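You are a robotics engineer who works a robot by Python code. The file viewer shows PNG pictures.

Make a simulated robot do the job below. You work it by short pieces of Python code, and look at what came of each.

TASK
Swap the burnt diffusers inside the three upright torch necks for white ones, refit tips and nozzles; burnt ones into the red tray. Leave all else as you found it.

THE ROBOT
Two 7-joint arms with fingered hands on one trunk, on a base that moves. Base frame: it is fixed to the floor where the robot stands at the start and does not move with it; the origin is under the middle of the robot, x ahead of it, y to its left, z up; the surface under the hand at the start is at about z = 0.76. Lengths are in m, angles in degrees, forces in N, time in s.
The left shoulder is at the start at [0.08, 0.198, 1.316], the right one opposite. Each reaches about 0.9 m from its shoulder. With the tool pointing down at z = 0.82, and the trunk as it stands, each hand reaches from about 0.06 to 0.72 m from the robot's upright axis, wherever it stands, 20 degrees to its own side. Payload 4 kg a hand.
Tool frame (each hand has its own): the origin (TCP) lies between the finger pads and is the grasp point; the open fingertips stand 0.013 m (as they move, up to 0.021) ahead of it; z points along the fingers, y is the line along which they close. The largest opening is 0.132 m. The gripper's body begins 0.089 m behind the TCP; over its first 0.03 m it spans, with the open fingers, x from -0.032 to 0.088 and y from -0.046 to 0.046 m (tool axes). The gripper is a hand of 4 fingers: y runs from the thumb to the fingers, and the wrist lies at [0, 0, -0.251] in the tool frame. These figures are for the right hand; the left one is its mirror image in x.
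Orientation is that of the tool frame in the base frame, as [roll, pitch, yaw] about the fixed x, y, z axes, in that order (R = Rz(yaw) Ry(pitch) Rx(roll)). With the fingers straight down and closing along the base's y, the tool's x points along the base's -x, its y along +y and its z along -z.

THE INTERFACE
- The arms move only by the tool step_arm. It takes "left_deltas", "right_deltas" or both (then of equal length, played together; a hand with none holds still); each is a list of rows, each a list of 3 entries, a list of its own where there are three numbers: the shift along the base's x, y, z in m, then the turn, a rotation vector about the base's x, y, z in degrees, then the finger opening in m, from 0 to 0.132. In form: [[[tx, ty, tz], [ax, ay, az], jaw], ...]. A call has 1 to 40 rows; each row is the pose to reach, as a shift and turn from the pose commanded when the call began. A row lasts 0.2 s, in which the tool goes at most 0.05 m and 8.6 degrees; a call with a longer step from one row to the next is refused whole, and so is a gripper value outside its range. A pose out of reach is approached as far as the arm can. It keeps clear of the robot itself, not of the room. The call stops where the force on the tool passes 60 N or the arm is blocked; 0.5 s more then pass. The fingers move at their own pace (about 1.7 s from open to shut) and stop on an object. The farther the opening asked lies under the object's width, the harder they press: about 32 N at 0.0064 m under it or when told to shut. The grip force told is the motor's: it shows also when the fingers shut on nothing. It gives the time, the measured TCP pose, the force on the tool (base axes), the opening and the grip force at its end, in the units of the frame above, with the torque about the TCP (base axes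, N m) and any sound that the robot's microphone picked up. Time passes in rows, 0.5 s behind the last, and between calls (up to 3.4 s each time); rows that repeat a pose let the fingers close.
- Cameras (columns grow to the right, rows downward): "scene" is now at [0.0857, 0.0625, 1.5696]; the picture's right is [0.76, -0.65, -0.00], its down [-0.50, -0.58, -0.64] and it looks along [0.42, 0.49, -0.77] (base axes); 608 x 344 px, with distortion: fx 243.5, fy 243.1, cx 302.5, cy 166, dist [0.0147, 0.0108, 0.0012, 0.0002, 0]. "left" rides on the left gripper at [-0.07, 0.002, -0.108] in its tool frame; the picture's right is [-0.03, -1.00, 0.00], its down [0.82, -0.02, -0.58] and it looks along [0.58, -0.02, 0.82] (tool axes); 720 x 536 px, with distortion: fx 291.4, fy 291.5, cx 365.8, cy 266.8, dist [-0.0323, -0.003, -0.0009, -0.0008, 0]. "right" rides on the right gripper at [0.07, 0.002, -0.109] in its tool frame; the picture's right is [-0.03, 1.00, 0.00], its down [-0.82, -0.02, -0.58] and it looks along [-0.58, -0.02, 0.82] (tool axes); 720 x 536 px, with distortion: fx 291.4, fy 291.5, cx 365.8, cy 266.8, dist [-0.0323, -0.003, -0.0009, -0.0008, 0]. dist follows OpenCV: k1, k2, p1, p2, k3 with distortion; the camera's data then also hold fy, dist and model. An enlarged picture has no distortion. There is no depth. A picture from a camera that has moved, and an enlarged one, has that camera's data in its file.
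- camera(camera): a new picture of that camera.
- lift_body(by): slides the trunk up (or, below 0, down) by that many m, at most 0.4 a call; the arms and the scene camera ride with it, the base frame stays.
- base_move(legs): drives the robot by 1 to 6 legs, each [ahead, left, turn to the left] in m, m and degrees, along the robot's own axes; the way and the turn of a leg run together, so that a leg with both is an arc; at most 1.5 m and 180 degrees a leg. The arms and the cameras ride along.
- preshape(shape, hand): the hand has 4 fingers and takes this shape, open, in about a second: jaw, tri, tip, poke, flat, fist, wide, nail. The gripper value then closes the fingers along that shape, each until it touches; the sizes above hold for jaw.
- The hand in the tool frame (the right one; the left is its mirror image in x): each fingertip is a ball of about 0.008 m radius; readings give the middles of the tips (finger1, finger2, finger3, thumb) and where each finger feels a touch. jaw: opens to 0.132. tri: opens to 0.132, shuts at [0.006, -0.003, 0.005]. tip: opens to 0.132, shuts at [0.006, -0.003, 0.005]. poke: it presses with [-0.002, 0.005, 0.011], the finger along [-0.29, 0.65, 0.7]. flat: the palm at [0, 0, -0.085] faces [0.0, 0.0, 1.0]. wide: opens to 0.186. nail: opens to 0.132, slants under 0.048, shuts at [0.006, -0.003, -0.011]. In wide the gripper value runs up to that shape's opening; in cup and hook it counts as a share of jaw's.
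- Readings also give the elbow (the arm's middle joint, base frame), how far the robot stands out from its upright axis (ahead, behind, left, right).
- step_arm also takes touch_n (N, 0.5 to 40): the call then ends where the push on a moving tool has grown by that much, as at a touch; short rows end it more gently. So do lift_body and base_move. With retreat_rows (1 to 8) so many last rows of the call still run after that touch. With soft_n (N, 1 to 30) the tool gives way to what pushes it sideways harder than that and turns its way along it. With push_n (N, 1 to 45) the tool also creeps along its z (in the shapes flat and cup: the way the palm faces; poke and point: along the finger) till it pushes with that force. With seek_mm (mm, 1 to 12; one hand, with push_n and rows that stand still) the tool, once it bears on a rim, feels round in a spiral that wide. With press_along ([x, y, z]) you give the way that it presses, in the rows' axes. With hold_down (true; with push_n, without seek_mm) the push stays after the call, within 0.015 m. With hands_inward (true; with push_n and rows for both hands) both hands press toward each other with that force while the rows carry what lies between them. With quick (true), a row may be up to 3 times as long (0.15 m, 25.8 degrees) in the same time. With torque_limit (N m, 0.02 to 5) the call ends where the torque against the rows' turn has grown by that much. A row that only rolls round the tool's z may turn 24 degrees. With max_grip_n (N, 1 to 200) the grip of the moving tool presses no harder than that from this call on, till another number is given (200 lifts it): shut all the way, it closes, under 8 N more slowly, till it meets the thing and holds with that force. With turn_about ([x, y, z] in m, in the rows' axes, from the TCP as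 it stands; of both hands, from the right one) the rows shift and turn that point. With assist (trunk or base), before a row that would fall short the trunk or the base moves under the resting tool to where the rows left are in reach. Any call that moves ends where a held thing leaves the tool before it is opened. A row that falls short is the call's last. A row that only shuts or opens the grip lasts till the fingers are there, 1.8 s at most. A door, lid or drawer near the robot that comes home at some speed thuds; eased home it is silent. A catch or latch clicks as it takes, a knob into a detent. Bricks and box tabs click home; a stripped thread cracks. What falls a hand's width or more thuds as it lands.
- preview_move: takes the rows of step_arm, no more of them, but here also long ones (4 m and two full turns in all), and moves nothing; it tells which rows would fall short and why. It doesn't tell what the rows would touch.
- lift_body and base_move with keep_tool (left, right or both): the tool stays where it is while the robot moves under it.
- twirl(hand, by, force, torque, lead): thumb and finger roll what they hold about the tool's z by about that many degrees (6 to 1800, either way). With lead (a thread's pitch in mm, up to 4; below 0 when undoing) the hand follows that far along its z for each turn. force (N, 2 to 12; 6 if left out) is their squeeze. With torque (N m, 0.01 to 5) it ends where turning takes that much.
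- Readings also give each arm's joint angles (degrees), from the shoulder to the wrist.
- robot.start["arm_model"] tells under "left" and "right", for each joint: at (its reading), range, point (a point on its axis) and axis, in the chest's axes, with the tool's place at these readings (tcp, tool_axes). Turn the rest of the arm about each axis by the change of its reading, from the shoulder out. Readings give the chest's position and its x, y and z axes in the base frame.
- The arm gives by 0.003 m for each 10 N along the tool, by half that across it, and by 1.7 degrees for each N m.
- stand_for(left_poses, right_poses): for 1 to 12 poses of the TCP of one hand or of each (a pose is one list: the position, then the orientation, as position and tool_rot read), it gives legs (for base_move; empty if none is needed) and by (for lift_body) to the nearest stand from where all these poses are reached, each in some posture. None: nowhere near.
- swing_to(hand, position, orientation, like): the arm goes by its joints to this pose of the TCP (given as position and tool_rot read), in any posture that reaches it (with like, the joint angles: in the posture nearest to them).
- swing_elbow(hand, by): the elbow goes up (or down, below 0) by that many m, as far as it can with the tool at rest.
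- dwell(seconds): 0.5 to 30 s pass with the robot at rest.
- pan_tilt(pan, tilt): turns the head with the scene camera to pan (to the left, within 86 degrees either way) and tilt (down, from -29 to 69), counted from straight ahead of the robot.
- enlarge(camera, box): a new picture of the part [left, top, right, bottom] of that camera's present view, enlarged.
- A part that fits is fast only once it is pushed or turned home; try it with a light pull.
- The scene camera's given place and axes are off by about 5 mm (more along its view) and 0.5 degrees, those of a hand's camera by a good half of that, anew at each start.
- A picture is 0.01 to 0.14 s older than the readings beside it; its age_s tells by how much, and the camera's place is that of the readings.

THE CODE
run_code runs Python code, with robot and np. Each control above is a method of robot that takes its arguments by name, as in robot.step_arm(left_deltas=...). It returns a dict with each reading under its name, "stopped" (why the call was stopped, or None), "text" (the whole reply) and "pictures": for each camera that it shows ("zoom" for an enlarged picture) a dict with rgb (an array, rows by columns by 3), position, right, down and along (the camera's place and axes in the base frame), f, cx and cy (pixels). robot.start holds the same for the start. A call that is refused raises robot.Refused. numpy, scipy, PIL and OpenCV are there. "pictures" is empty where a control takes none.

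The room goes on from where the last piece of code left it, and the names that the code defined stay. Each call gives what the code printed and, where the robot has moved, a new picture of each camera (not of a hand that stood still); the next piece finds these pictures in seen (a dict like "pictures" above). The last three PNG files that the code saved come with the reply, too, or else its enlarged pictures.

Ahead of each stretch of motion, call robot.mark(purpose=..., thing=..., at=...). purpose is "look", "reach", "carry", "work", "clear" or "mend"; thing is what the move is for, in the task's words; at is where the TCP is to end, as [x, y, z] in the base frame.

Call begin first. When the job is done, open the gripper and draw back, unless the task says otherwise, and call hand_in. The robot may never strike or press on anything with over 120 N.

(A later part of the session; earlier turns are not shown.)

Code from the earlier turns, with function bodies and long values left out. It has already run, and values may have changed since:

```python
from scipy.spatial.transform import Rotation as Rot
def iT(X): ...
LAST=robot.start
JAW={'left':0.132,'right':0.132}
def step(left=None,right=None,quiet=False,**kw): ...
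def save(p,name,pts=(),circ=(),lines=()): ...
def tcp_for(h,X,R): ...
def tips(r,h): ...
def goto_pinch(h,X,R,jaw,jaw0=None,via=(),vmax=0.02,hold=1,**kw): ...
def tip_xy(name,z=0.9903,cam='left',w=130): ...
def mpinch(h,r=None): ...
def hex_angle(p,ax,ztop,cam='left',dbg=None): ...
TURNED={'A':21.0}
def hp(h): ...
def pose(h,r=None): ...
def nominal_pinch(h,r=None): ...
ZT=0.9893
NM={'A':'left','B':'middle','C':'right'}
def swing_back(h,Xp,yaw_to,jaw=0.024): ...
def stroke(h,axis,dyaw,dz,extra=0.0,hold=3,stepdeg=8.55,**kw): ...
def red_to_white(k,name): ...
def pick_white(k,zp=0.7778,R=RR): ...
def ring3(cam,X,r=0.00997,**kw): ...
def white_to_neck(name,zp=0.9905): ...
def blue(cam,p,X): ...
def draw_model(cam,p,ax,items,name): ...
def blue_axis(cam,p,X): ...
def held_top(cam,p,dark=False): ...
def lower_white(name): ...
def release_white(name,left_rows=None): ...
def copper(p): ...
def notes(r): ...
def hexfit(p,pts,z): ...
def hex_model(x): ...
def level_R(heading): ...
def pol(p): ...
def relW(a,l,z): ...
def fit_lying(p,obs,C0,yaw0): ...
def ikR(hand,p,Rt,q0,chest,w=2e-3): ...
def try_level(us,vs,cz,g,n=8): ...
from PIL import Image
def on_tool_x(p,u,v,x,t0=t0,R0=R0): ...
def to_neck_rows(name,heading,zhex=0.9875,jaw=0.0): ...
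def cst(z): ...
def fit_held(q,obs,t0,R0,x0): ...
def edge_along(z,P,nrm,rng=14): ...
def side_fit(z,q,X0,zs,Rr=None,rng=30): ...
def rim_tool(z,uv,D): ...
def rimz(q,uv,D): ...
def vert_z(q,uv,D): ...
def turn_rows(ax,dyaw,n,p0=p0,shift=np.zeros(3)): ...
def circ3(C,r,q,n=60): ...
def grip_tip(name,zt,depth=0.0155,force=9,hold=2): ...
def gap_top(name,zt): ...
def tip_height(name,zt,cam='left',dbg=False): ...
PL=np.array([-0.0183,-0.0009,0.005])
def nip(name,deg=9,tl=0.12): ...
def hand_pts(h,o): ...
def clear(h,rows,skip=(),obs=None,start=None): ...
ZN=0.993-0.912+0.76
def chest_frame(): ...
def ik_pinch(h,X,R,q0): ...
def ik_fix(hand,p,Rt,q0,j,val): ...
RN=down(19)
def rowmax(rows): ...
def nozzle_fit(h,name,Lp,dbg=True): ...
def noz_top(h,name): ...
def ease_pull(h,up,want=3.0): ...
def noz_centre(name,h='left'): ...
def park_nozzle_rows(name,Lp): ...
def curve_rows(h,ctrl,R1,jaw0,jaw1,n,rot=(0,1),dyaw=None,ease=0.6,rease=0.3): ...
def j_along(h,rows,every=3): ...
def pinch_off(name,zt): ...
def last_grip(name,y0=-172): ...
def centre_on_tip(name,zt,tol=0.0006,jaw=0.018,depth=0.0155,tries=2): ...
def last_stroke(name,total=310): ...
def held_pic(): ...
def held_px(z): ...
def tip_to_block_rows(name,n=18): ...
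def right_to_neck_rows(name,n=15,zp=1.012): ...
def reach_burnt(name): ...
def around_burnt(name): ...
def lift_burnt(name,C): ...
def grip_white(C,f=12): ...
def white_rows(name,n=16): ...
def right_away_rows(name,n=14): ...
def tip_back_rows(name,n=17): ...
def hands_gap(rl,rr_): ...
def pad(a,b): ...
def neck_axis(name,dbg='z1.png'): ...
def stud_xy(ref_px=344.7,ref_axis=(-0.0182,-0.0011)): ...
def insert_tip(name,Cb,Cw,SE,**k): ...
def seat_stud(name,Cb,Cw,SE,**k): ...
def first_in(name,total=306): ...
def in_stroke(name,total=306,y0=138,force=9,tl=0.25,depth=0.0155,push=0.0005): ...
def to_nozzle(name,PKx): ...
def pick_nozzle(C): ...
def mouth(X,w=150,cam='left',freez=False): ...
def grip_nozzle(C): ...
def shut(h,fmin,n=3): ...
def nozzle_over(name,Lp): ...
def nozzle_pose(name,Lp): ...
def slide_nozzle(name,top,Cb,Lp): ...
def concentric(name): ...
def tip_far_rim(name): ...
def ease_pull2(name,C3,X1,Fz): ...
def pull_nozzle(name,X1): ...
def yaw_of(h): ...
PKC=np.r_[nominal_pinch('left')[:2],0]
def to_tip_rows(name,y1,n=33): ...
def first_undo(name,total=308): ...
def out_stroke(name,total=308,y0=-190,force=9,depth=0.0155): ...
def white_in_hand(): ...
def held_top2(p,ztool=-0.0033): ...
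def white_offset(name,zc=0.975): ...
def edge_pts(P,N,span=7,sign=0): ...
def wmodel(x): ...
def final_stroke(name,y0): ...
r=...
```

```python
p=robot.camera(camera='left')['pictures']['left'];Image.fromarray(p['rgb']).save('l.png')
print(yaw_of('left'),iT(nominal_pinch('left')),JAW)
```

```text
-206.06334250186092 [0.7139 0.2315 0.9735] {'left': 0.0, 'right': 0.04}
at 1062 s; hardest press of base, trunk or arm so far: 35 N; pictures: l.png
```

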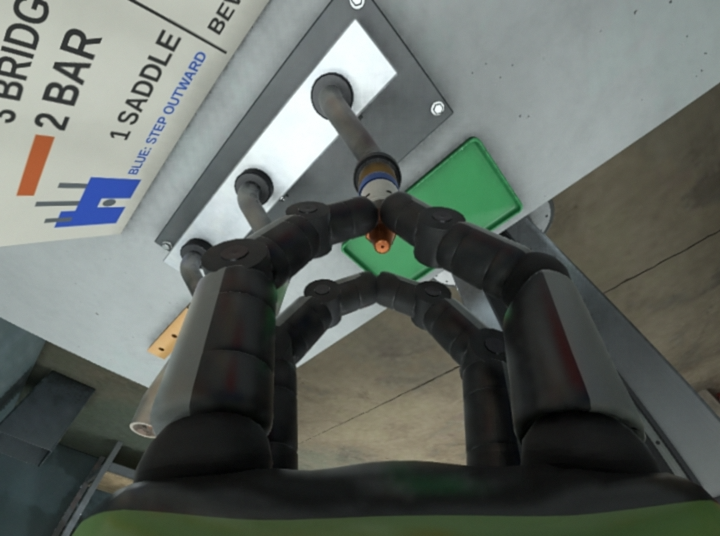

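```python
robot.mark(purpose='mend',thing='tip of the right torch neck (grip slipped off its hex)',at=pose('left')[0].tolist())
r=step(left=[[[0,0,0],[0,0,0],0.026]]*3);tips(r,'left')
off,X1,p=pinch_off('C',ZT);print(off-PL,iT(X1),hex_angle(p,X1,ZT),tip_height('C',ZT),yaw_of('left'),iT(nominal_pinch('left')))
print(NM)
```

```text
t 1064.1 stopped None
  left [0.5843 0.461  0.981 ] [179.7, -0.1, 154.1] F [-0.1, -0.7, -0.1] M [0.01, -0.03, 0.01] open 0.0255 grip 0.1
  tips [[-0.0179, 0.0212, 0.0055], [0.0176, 0.0209, 0.0049], [0.0177, -0.0211, 0.0046], [-0.018, -0.0209, 0.0051]] touch None meanF [4.73, -0.86, 0.42] pinch [0.7154 0.2331 0.9757]
[ 0.0053 -0.0008  0.    ] [0.7082 0.2364 0.9893] 18.5 0.9901752129653391 -206.0160217478845 [0.7125 0.2332 0.9763]
{'A': 'left', 'B': 'middle', 'C': 'right'}
at 1064 s; hardest press of base, trunk or arm so far: 35 N; pictures: scene, left, 2245_zoom.png, 2249_zoom.png
```

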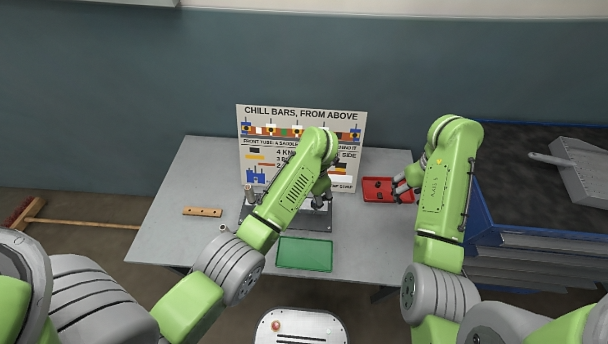

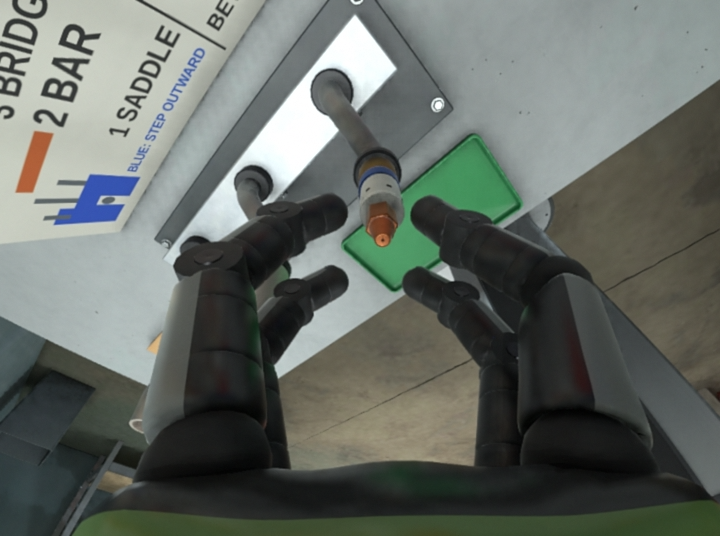

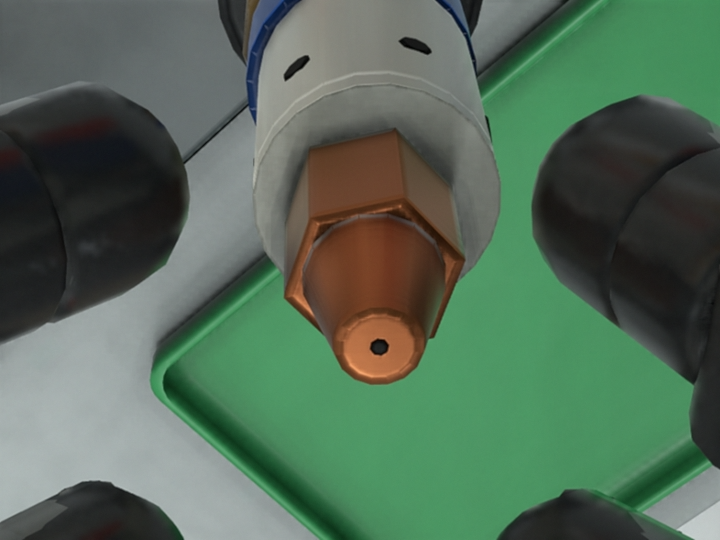

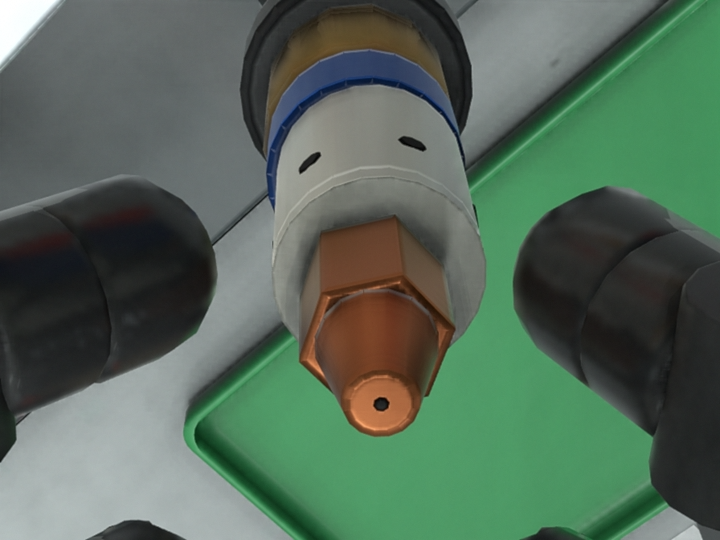

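```python
Xp=np.r_[X1[:2],0.9745]
robot.mark(purpose='mend',thing='tip of the right torch neck (grip its flats anew)',at=tcp_for('left',Xp,Rot.from_euler('xyz',[180,0,-160],degrees=True)).tolist())
r=swing_back('left',Xp,-160,jaw=0.022);tips(r,'left')
off,X1,p=pinch_off('C',ZT);print(off-PL,iT(X1),hex_angle(p,X1,ZT),yaw_of('left'),iT(nominal_pinch('left')))
```

```text
t 1066.1 stopped None
  left [0.5737 0.4473 0.9772] [179.8, -0.1, -160.1] F [-0.7, 0.9, -1.1] M [-0.01, 0.01, 0.0] open 0.0225 grip 0.0
  tips [[-0.0186, 0.0183, 0.0055], [0.0176, 0.019, 0.0049], [0.0179, -0.0186, 0.005], [-0.0172, -0.0186, 0.0054]] touch None meanF None pinch [0.706  0.2363 0.9717]
[-0.0042 -0.0012 -0.    ] [0.7092 0.2359 0.9893] 18.5 -160.03663676767695 [0.7049 0.237  0.9728]
at 1066 s; hardest press of base, trunk or arm so far: 35 N; pictures: scene, left, 2257_zoom.png
```

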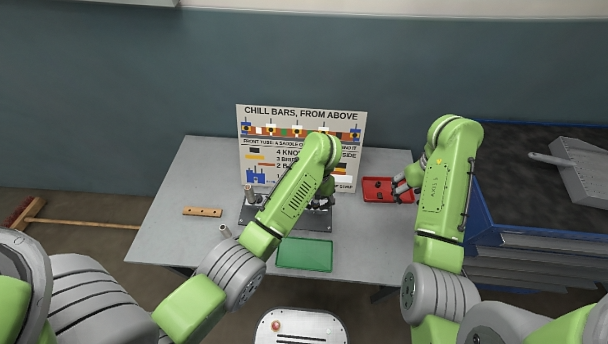

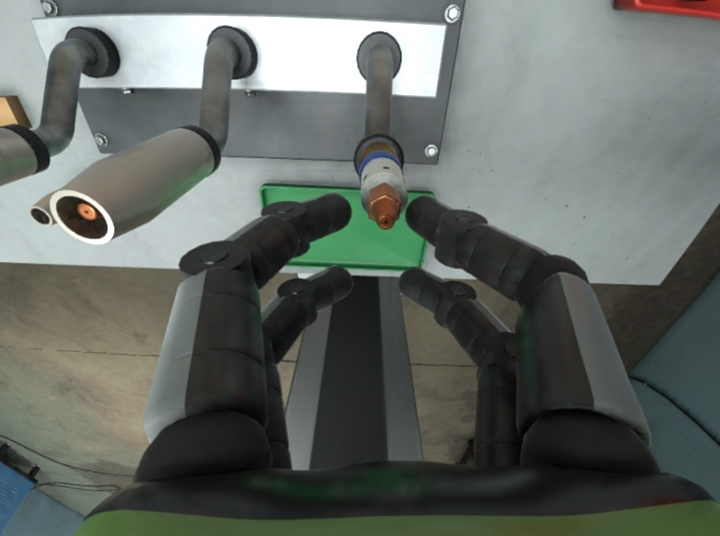

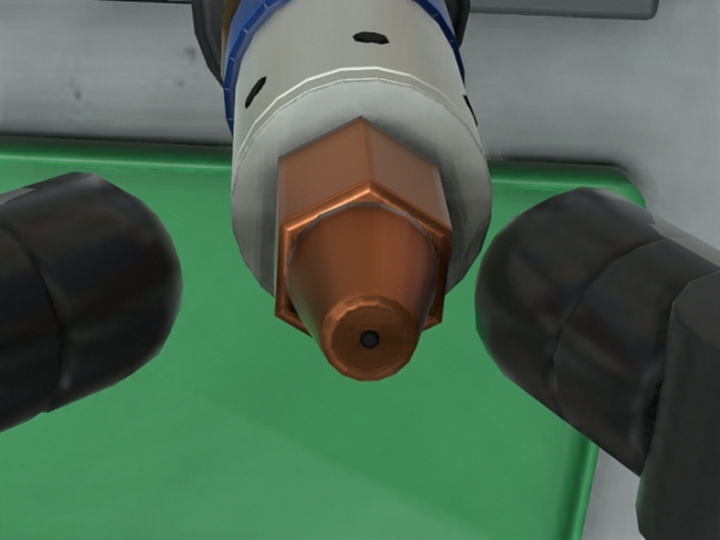

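```python
e=off-PL;d=pose('left')[1].apply([e[0],e[1]*0.8,0]);d[2]=0.0012
r=step(left=[[(d*0.6).tolist(),[0,0,0],0.022]]+[[d.tolist(),[0,0,0],0.022]]*2);tips(r,'left')
off,X1,p=pinch_off('C',ZT);print(off-PL,iT(X1),hex_angle(p,X1,ZT),yaw_of('left'),iT(nominal_pinch('left')))
```

```text
t 1067.0 stopped None
  left [0.5778 0.449  0.978 ] [179.8, -0.2, -160.3] F [0.4, 0.5, 0.7] M [0.0, 0.05, -0.04] open 0.0225 grip 0.1
  tips [[-0.0186, 0.0183, 0.0055], [0.0176, 0.019, 0.0049], [0.0179, -0.0186, 0.005], [-0.0172, -0.0186, 0.0054]] touch None meanF None pinch [0.7104 0.2365 0.9725]
[-0.0012 -0.0005 -0.    ] [0.71   0.2355 0.9893] 18.5 -160.16825179577822 [0.7088 0.2359 0.9724]
at 1067 s; hardest press of base, trunk or arm so far: 35 N; pictures: scene, left, 2266_zoom.png
```

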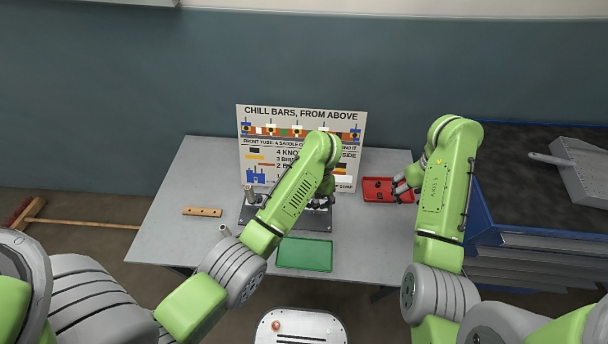

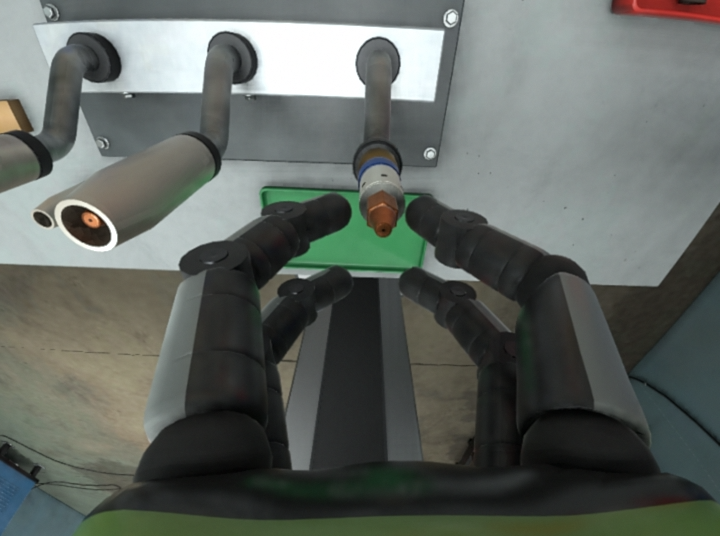

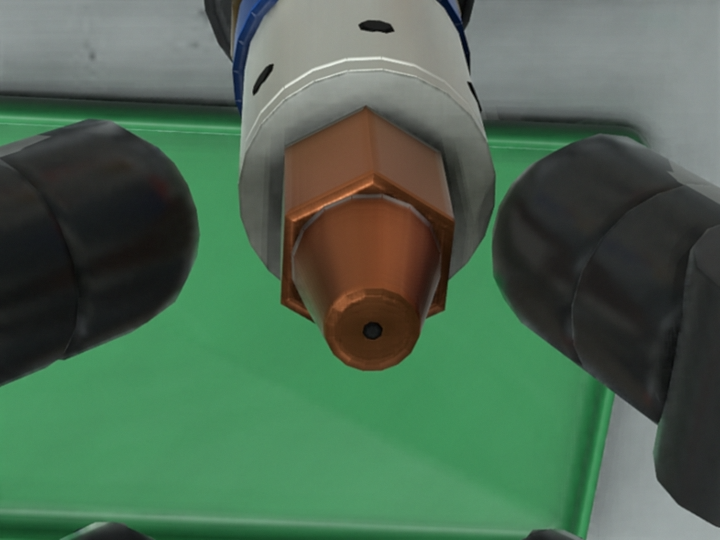

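```python
e=off-PL;d=pose('left')[1].apply([e[0],e[1]*0.5,0]);d[2]=0.0014
robot.mark(purpose='work',thing='tip of the right torch neck (nip tight)',at=(pose('left')[0]+d).tolist())
r=step(left=[[d.tolist(),[0,0,0],0.017]]*2+[[d.tolist(),[0,0,0],0.0]]*4,max_grip_n=200);tips(r,'left')
if r['left_finger_force']<28: r=shut('left',28)
off,X1,p=pinch_off('C',ZT);print(off-PL,iT(X1),hex_angle(p,X1,ZT),yaw_of('left'),iT(nominal_pinch('left')),mpinch('left'))
```

```text
t 1068.7 stopped None
  left [0.5784 0.4485 0.9794] [179.8, -0.2, -160.3] F [-0.1, -0.6, 0.8] M [0.01, -0.01, -0.02] open 0.0139 grip 14.3
  tips [[-0.0179, 0.0111, 0.0038], [0.0188, 0.0052, 0.0017], [0.0185, -0.0046, 0.0008], [-0.018, -0.0117, 0.0039]] touch [[-0.0183, 0.0062, 0.0028], None, None, [-0.0167, -0.0076, 0.0041]] meanF [0.23, -0.21, 0.17] pinch [0.7108 0.2357 0.9755]
  tips [[-0.0179, 0.0111, 0.0038], [0.0188, 0.0052, 0.0017], [0.0185, -0.0046, 0.0008], [-0.018, -0.0117, 0.0039]] touch [[-0.0182, 0.0057, 0.0043], None, None, [-0.018, -0.0073, 0.0043]] meanF [0.61, -0.6, 1.0] pinch [0.7108 0.2356 0.9756]
  grip 29.1
[0.0007 0.0002 0.    ] [0.7102 0.235  0.9893] 19.0 -160.18744673623172 [0.7109 0.2348 0.9752] [ 0.0077  0.0206 -0.0162]
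at 1071 s; hardest press of base, trunk or arm so far: 35 N; pictures: scene, left, 2278_zoom.png
```

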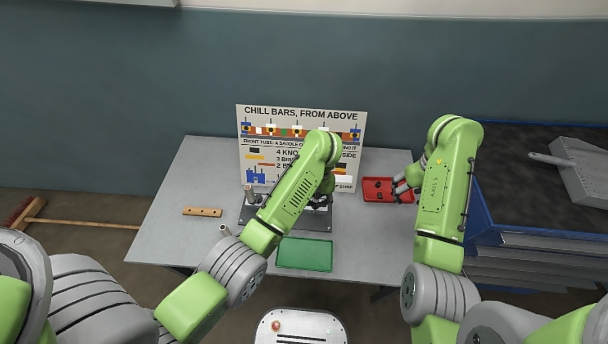

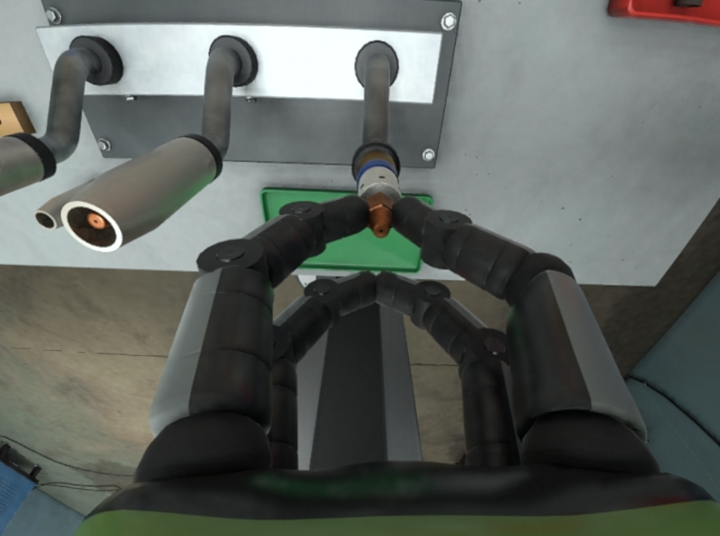

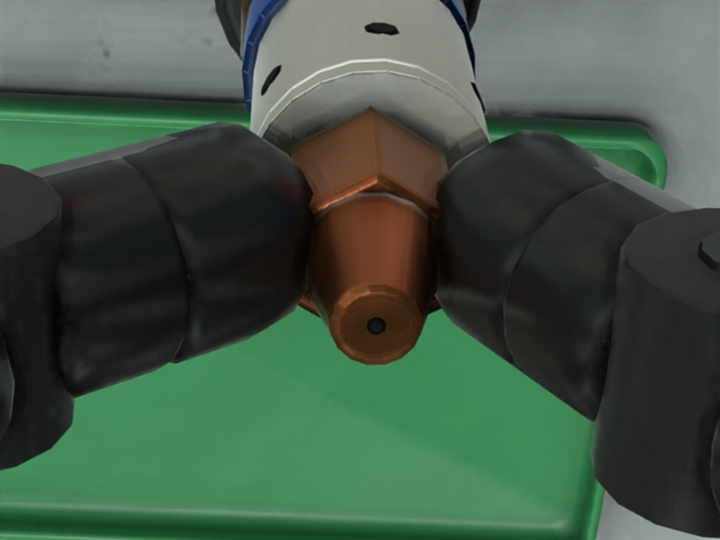

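```python
r=nip('C',12,0.19);print(notes(r))
```

```text
t 1073.0 stopped None
  left [0.5781 0.452  0.9802] [179.6, -0.2, -171.9] F [2.0, -0.2, 2.2] M [0.04, -0.04, 0.09] open 0.0127 grip 31.8
  tips [[-0.0182, 0.0115, 0.0031], [0.0188, 0.0052, 0.0017], [0.0185, -0.0046, 0.0008], [-0.0191, -0.0122, 0.0043]] touch [[-0.0181, 0.0074, 0.0025], None, None, [-0.0182, -0.007, 0.0042]] meanF [1.24, -0.83, 0.94] pinch [0.712  0.2353 0.9764]
  Mpinch [ 0.0426 -0.0166  0.1073] [-29.3, -10.4, 66.4, 49.4, 130.2, 133.7, -120.9]
hand turned 11.7 hex 19.0 18.0
[]
at 1073 s; hardest press of base, trunk or arm so far: 35 N; pictures: scene, left, z2.png
```

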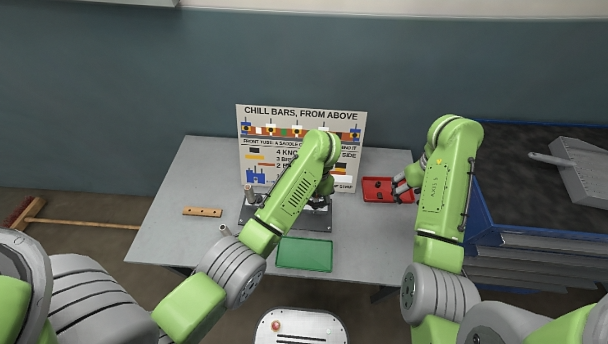

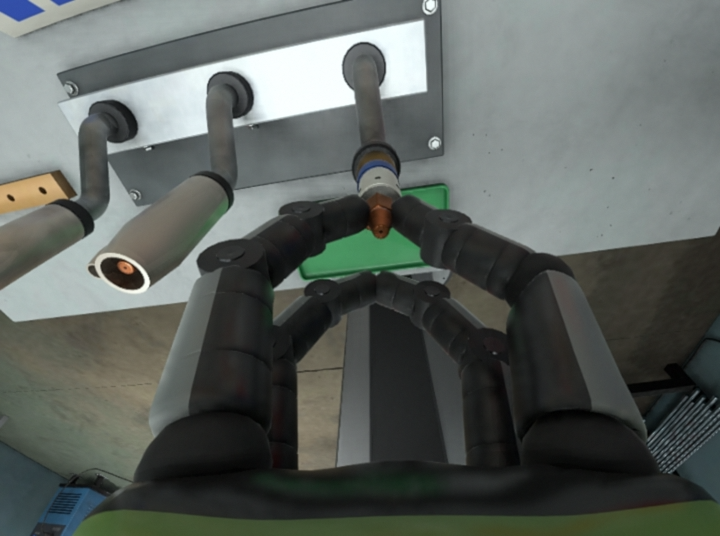

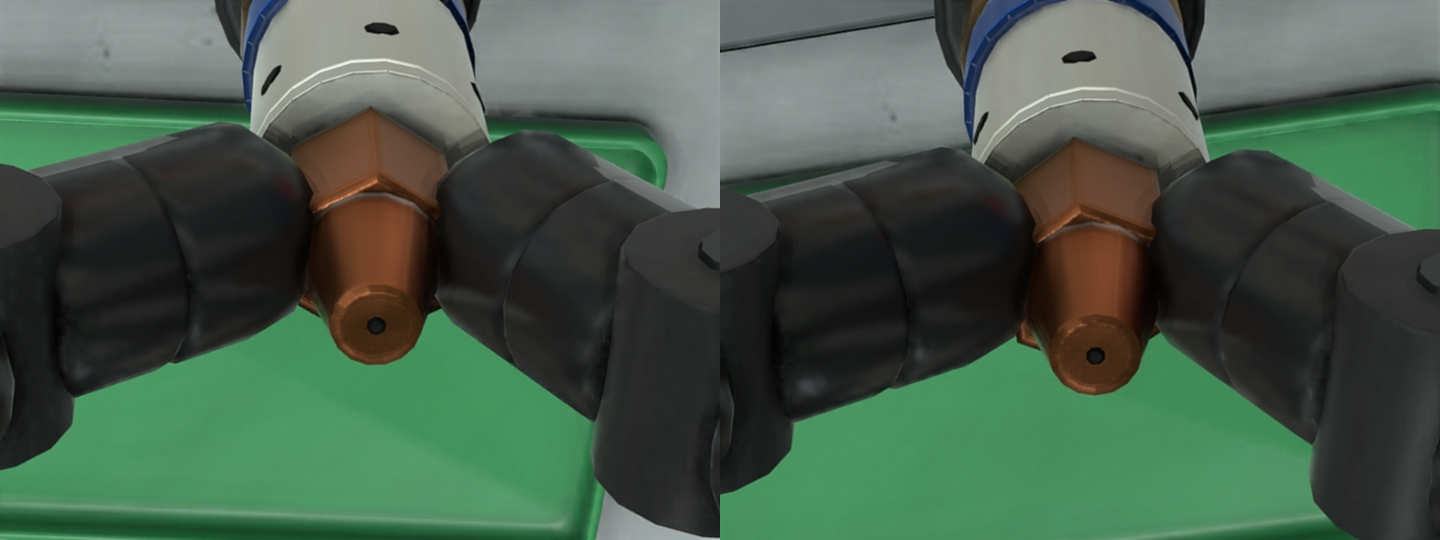

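```python
r=nip('C',8,0.1);print(notes(r))
```

```text
t 1075.3 stopped None
  left [0.5789 0.4543 0.9806] [179.9, -0.2, -179.8] F [4.4, -1.2, 0.6] M [-0.01, 0.02, 0.14] open 0.0127 grip 32.5
  tips [[-0.0182, 0.0115, 0.0031], [0.0188, 0.0052, 0.0017], [0.0185, -0.0046, 0.0008], [-0.0197, -0.0118, 0.0044]] touch [[-0.0178, 0.0057, 0.0029], None, None, [-0.0178, -0.0069, 0.0041]] meanF [4.29, -1.16, 0.09] pinch [0.7131 0.2348 0.9768]
  Mpinch [-0.004   0.0434  0.1577] [-28.9, -11.3, 67.9, 48.5, 130.9, 133.1, -128.7]
hand turned 7.8 hex 18.0 17.5
[]
at 1075 s; hardest press of base, trunk or arm so far: 35 N; pictures: scene, left, z2.png
```

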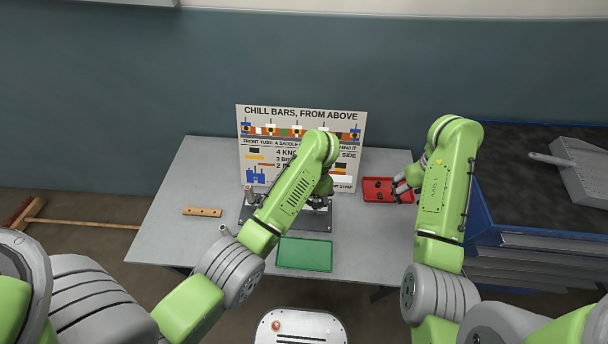

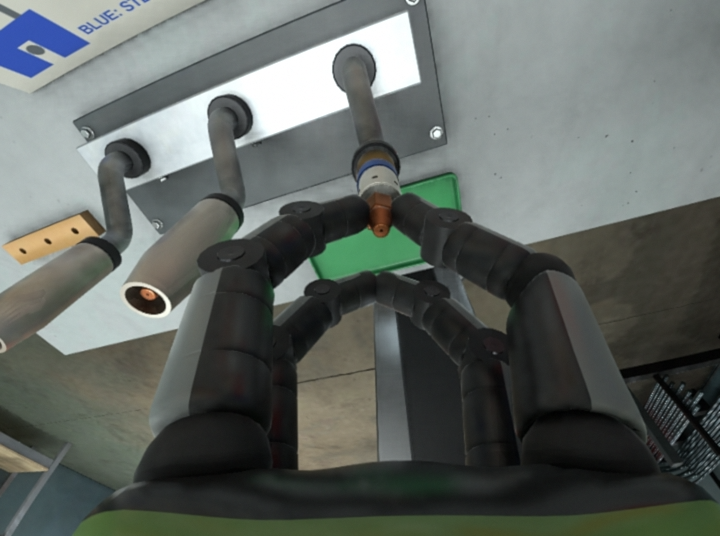

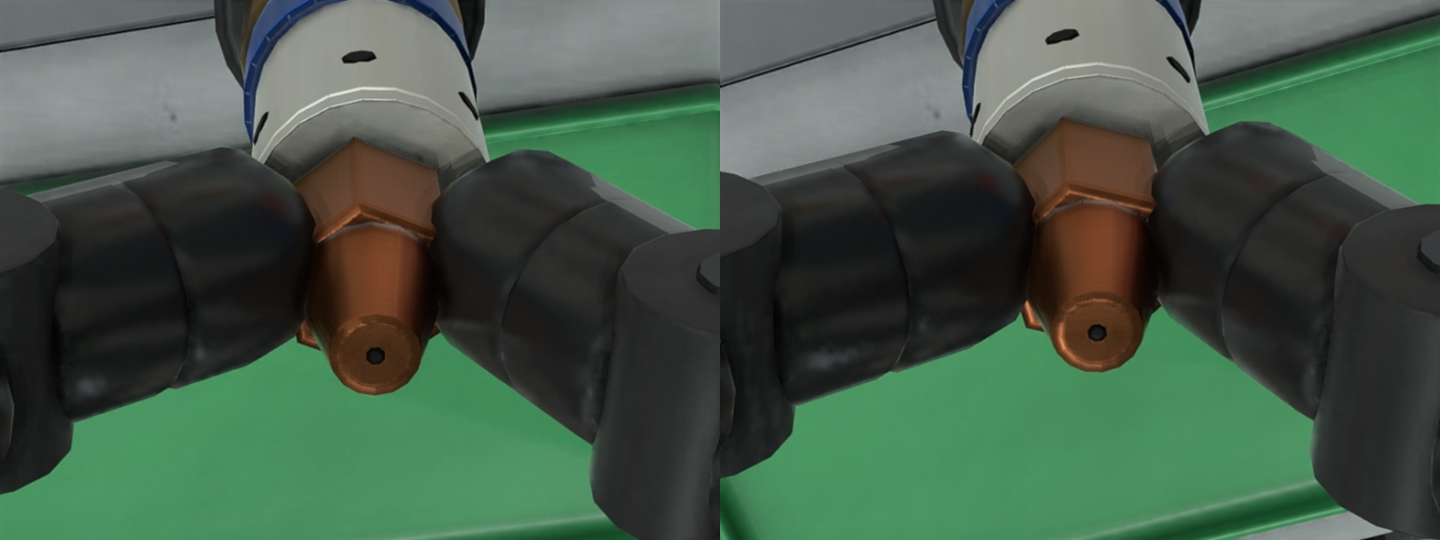

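```python
X0,p0_,uv0=tip_xy('C',z=ZT);h0=hex_angle(p0_,X0,ZT)
p0,R0=pose('left');about=np.r_[X0[:2]-p0[:2],0.0];F=np.array(r['left_mean force']);sh=np.r_[F[:2]*0.00015,0]
rows=[[(sh*t).tolist(),[0,0,-5*t],0.0] for t in (0.35,0.7,1,1,1)]
r=step(left=rows,turn_about=about.tolist(),torque_limit=0.08,max_grip_n=200);tips(r,'left');print(mpinch('left'),notes(r))
X1,p,uv=tip_xy('C',z=ZT);print(h0,hex_angle(p,X1,ZT),tip_height('C',ZT))
```

```text
t 1077.2 stopped None
  left [0.5809 0.4562 0.9804] [179.8, -0.3, 175.1] F [7.1, 0.7, 0.6] M [-0.02, -0.02, 0.16] open 0.013 grip 32.2
  tips [[-0.0182, 0.0115, 0.0031], [0.0188, 0.0052, 0.0017], [0.0185, -0.0046, 0.0008], [-0.0173, -0.0111, 0.0028]] touch [[-0.017, 0.0065, 0.0029], None, None, [-0.0172, -0.0072, 0.0029]] meanF [3.87, 0.69, 0.78] pinch [0.7141 0.2352 0.9774]
[-0.0216  0.0139  0.138 ] []
18.0 17.5 0.9890879792293593
at 1077 s; hardest press of base, trunk or arm so far: 35 N; pictures: scene, left, 2303_zoom.png, 2307_zoom.png, 2309_zoom.png
```

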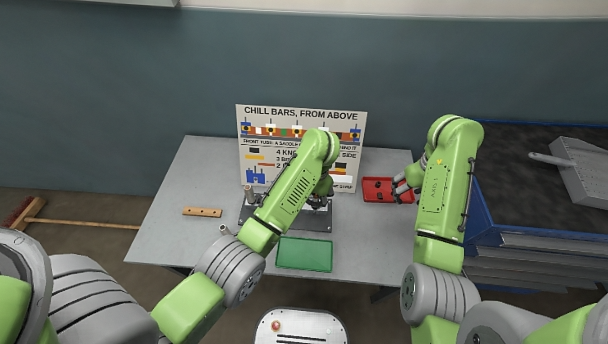

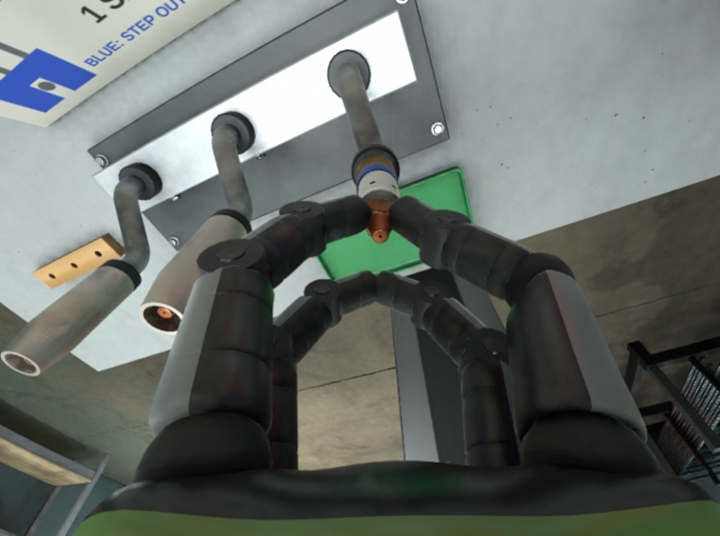

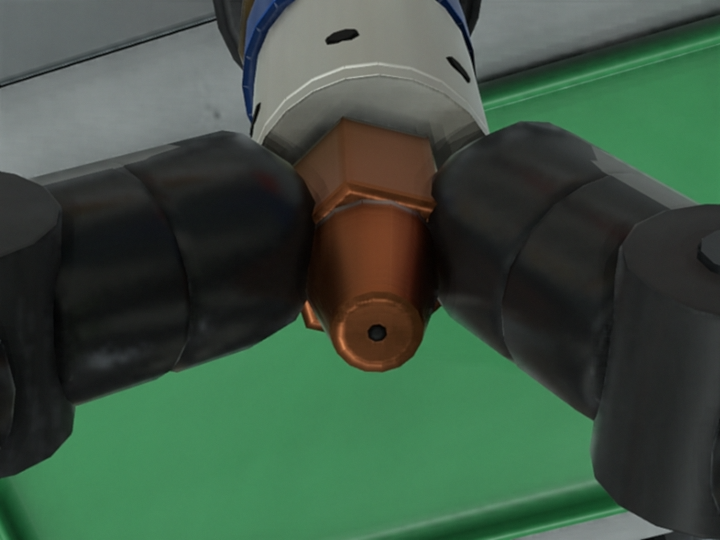

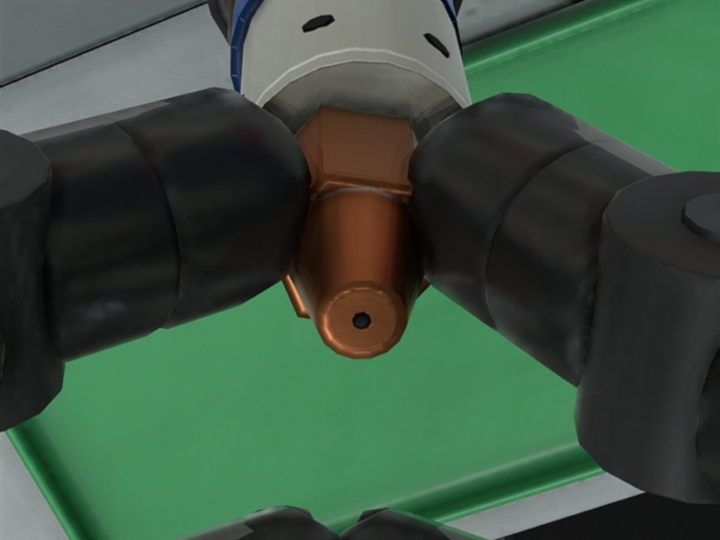

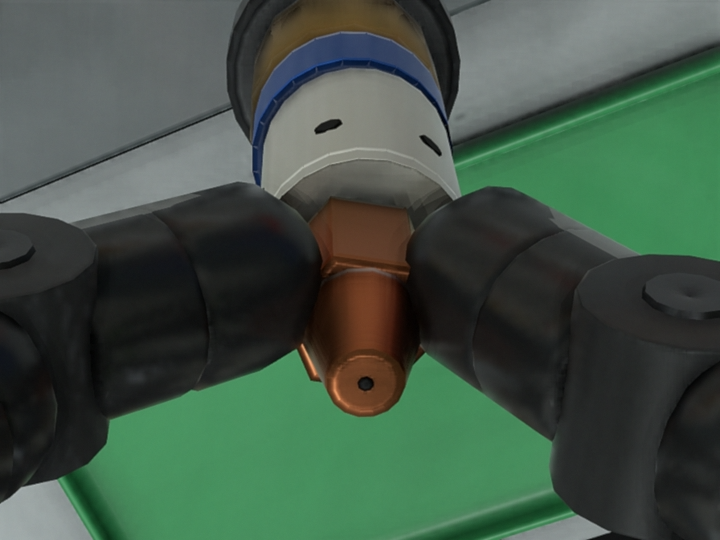

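```python
C,p=to_nozzle('C',PKC)
```

```text
(np.float64(0.0216), np.float64(8.17)) {'A': (0.0132, 19), 'B': (0.0351, 0), 'C': (0.009, 2), 'nozzle': (0.0143, 32), 'placard': (0.0498, 10)}
j min [ -28.  -19.   18.   47.  109.  126. -134.    0.] max [ 18.  -6.  80.  91. 136. 161.  28.   0.]
t 1086.3 stopped None
  left [0.4312 0.7351 0.864 ] [179.8, 0.0, 19.0] F [-0.3, 0.5, 0.1] M [-0.03, 0.01, 0.0] open 0.0466 grip 0.2
  tips [[-0.0179, 0.0315, 0.0051], [0.0184, 0.0313, 0.0051], [0.0182, -0.0306, 0.0049], [-0.0191, -0.0317, 0.0051]] touch None meanF None pinch [0.6285 0.5547 0.8589]
[17.6, -7.3, 16.2, 93.1, 134.7, 127.8, 27.2]
[0.6333 0.5547 0.841 ] 0.008733847788128694 0.009396057083508116 [0.6298 0.5556 0.8605]
at 1086 s; hardest press of base, trunk or arm so far: 35 N; pictures: scene, left, ring.png
```

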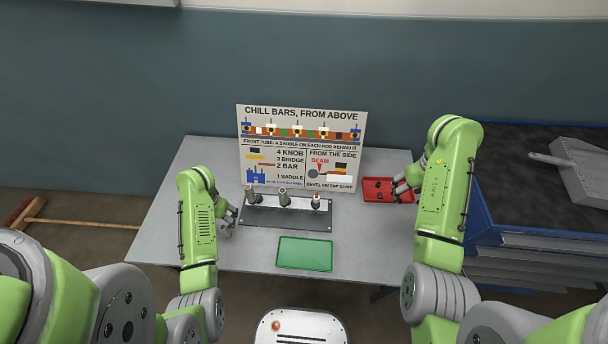

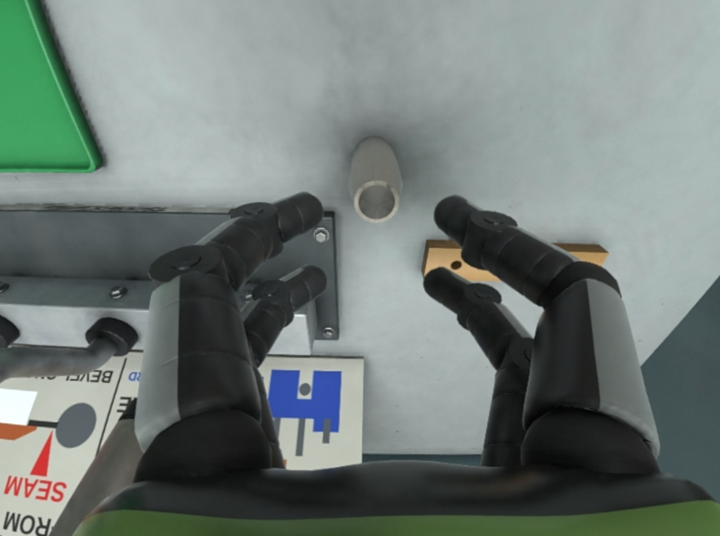

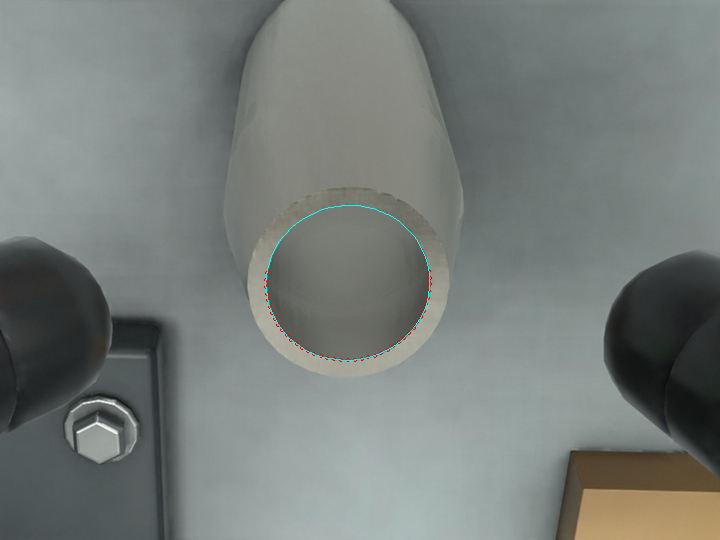

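```python
r=step(left=goto_pinch('left',np.r_[C[:2],0.811],RN,0.042,jaw0=0.047,vmax=0.013,hold=2));tips(r,'left')
C,C3,sc,p=mouth(np.r_[C[:2],ZN]);print(iT(C),iT(C3),sc,iT(nominal_pinch('left')))
```

```text
t 1087.9 stopped None
  left [0.4365 0.7355 0.8158] [-179.8, -0.1, 19.1] F [-0.1, 0.4, -0.4] M [-0.01, -0.03, 0.0] open 0.0424 grip 0.0
  tips [[-0.0185, 0.0294, 0.0053], [0.0177, 0.0293, 0.0055], [0.0177, -0.0291, 0.0048], [-0.0194, -0.0296, 0.0052]] touch None meanF [0.55, 0.1, 0.06] pinch [0.6332 0.5534 0.8105]
[0.6326 0.5563 0.841 ] [0.6329 0.5563 0.8406] 5.096352849017421 [0.6338 0.5564 0.8103]
at 1088 s; hardest press of base, trunk or arm so far: 35 N; pictures: scene, left, ring.png
```

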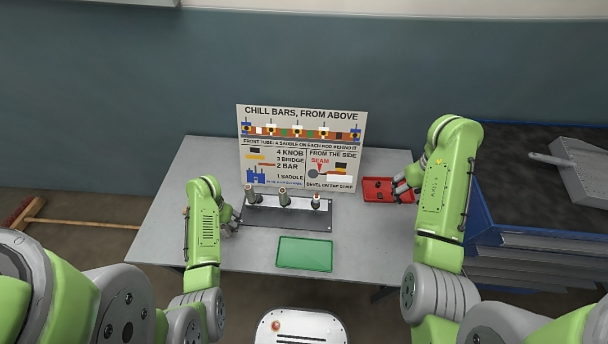

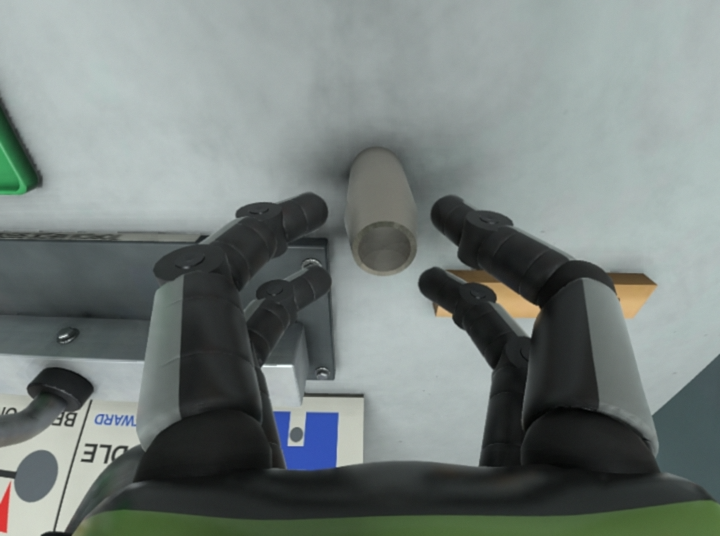

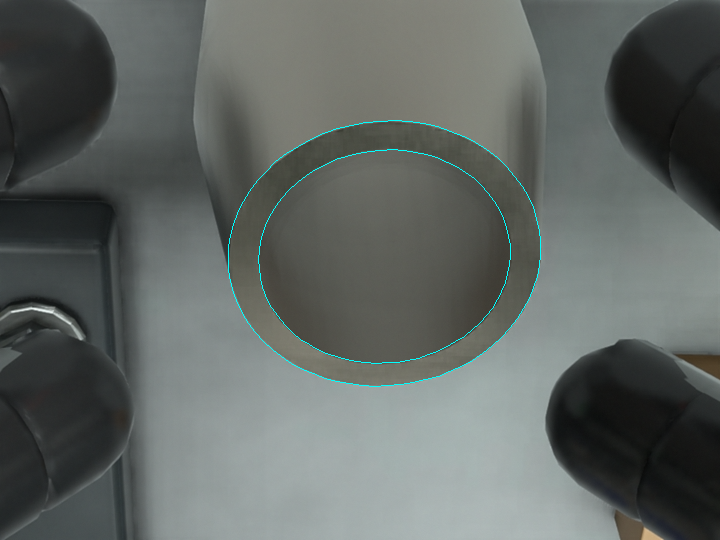

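```python
NOZ_L=grip_nozzle(C);print(NOZ_L)
if LAST['left_finger_force']<14: r=shut('left',14)
C,C3,sc,p=mouth(np.r_[C[:2],ZN]);t0,R0=pose('left');print(R0.inv().apply(C3-t0),iT(C3))
```

```text
shift [-0.9954  0.2463  0.1987]
t 1090.4 stopped None
  left [0.4367 0.7357 0.816 ] [-179.7, -0.2, 19.1] F [0.2, 0.3, 0.8] M [0.0, -0.01, 0.01] open 0.0169 grip 11.7
  tips [[-0.018, 0.0208, 0.0044], [0.0172, 0.0066, 0.0063], [0.0178, -0.0076, 0.0055], [-0.0188, -0.0212, 0.0051]] touch [[-0.0188, 0.0138, 0.0052], None, None, [-0.0204, -0.0147, 0.0054]] meanF [0.11, 0.08, 0.03] pinch [0.634  0.5536 0.8112]
mouth in hand [-0.0196 -0.0009 -0.0254] [-0.0196 -0.0009 -0.0254] 5.365066719453319
0.05064003823674268
  tips [[-0.0175, 0.019, 0.0041], [0.0177, 0.0052, 0.0046], [0.0178, -0.0061, 0.0052], [-0.0194, -0.0214, 0.0055]] touch [[-0.0199, 0.0136, 0.0038], None, None, [-0.02, -0.0153, 0.0052]] meanF [0.03, -0.28, 0.35] pinch [0.6336 0.5543 0.811 ]
  grip 7.3
[-0.0204 -0.001  -0.0252] [0.6315 0.5562 0.8407]
at 1093 s; hardest press of base, trunk or arm so far: 35 N; pictures: scene, left, ring.png
```

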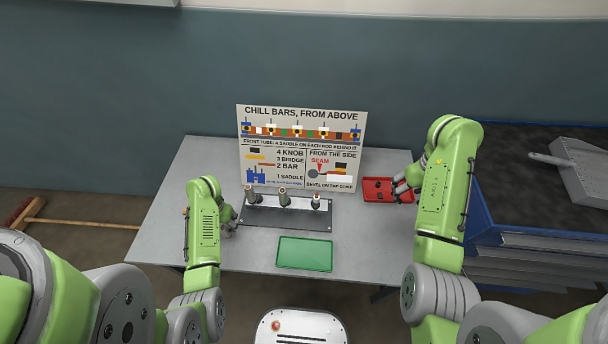

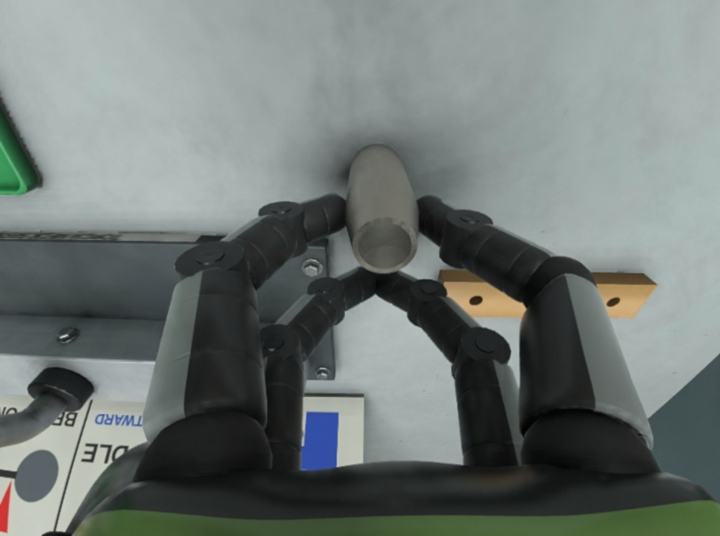

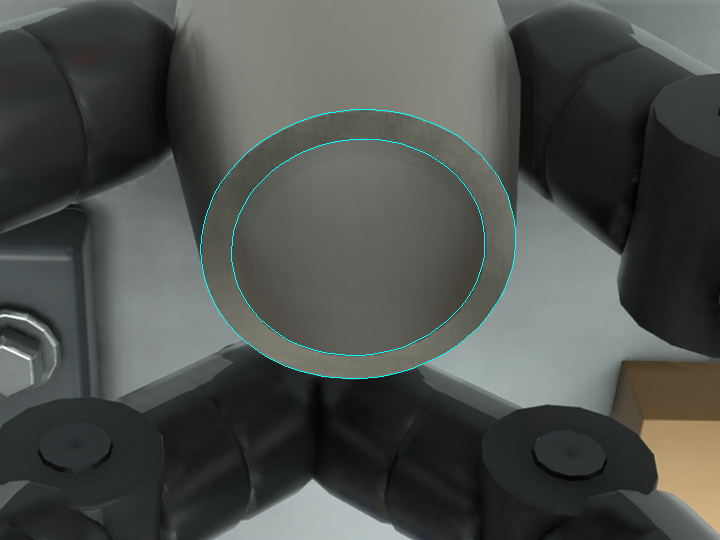

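```python
print(LAST['text'])
rr_=robot.camera(camera='left');print(rr_['text'])
```

```text
time_s: 1092.6
left_position: [0.4364, 0.7353, 0.8159]
left_tool_rot: [-179.8, -0.2, 19.1]
left_ft_force: [-0.1, 0.0, 0.0]
left_mean force: [0.03, -0.28, 0.35]
left_ft_torque: [-0.02, 0.03, 0.02]
left_opening: 0.0167
left_finger_force: 7.3
left_shape: tip
left_fingertips: [[-0.0175, 0.019, 0.0041], [0.0177, 0.0052, 0.0046], [0.0178, -0.0061, 0.0052], [-0.0194, -0.0214, 0.0055]]
left_touch: [[-0.0199, 0.0136, 0.0038], -, -, [-0.02, -0.0153, 0.0052]]
left_joint angles: [17.0, -4.1, 10.2, 87.5, 142.2, 114.1, 35.6]
left_elbow: [0.1829, 0.5521, 1.0839]
right_position: [0.667, 0.2003, 1.0407]
right_tool_rot: [-179.9, -0.2, -161.0]
right_ft_force: [0.0, -0.5, -0.9]
right_mean force: [0.43, 0.36, -0.12]
right_ft_torque: [0.02, 0.03, 0.02]
right_opening: 0.0404
right_finger_force: 0.0
right_shape: jaw
right_fingertips: [[0.0172, 0.029, 0.0053], [-0.0179, 0.0277, 0.005], [-0.0182, -0.027, 0.0054], [0.0179, -0.0273, 0.0049]]
right_joint angles: [12.3, -23.3, 82.4, 54.1, 118.7, 149.4, 16.1]
right_elbow: [0.3734, 0.1686, 1.2051]
left joints allow a turn about the tool's z of: [210.0, -130.0]
trunk travel left (down, up): [-0.825, 0.015]
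robot x, y, heading: [0.1368, 0.3157, 18.6]
stands out: [0.52, 0.275, 0.362, 0.347]
chest position: [0.1407, 0.3182, 1.4155]
chest axes: [[0.947, 0.3211, -0.0017], [-0.3212, 0.947, 0.0], [0.0016, 0.0006, 1.0]]
head pan, tilt: [4.9, 54.9]
hardest press of base, trunk or arm so far: 35 N
stops so far: 4
taken
at 1093 s; hardest press of base, trunk or arm so far: 35 N; pictures: none, as the robot has not moved
```

```python
robot.mark(purpose='mend',thing='nozzle of the right torch neck (pinch sat off centre)',at=tcp_for('left',np.r_[C3[:2],0.8105],RN).tolist())
t0,R0=pose('left');off=R0.inv().apply(C3-t0);e=off-PL;d=R0.apply([e[0],0,0]);d[2]=0;print(iT(d))
r=step(left=[[[0,0,0],[0,0,0],0.035]]+[[d.tolist(),[0,0,0],0.035]]*2);tips(r,'left')
C,C3,sc,p=mouth(np.r_[C[:2],ZN]);t0,R0=pose('left');print(R0.inv().apply(C3-t0),iT(C3),iT(nominal_pinch('left')))
```

```text
[-0.0021  0.      0.    ]
t 1094.3 stopped None
  left [0.4334 0.7357 0.8144] [-179.8, -0.2, 19.1] F [-0.4, -0.6, -0.1] M [0.02, -0.02, -0.02] open 0.0341 grip 0.1
  tips [[-0.0177, 0.0264, 0.0041], [0.0179, 0.0246, 0.0061], [0.0172, -0.0257, 0.0048], [-0.0182, -0.0255, 0.0048]] touch None meanF None pinch [0.6314 0.5541 0.8099]
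[-0.0181 -0.0003 -0.0255] [0.6309 0.5546 0.8394] [0.6308 0.5554 0.8089]
at 1094 s; hardest press of base, trunk or arm so far: 35 N; pictures: scene, left, ring.png
```

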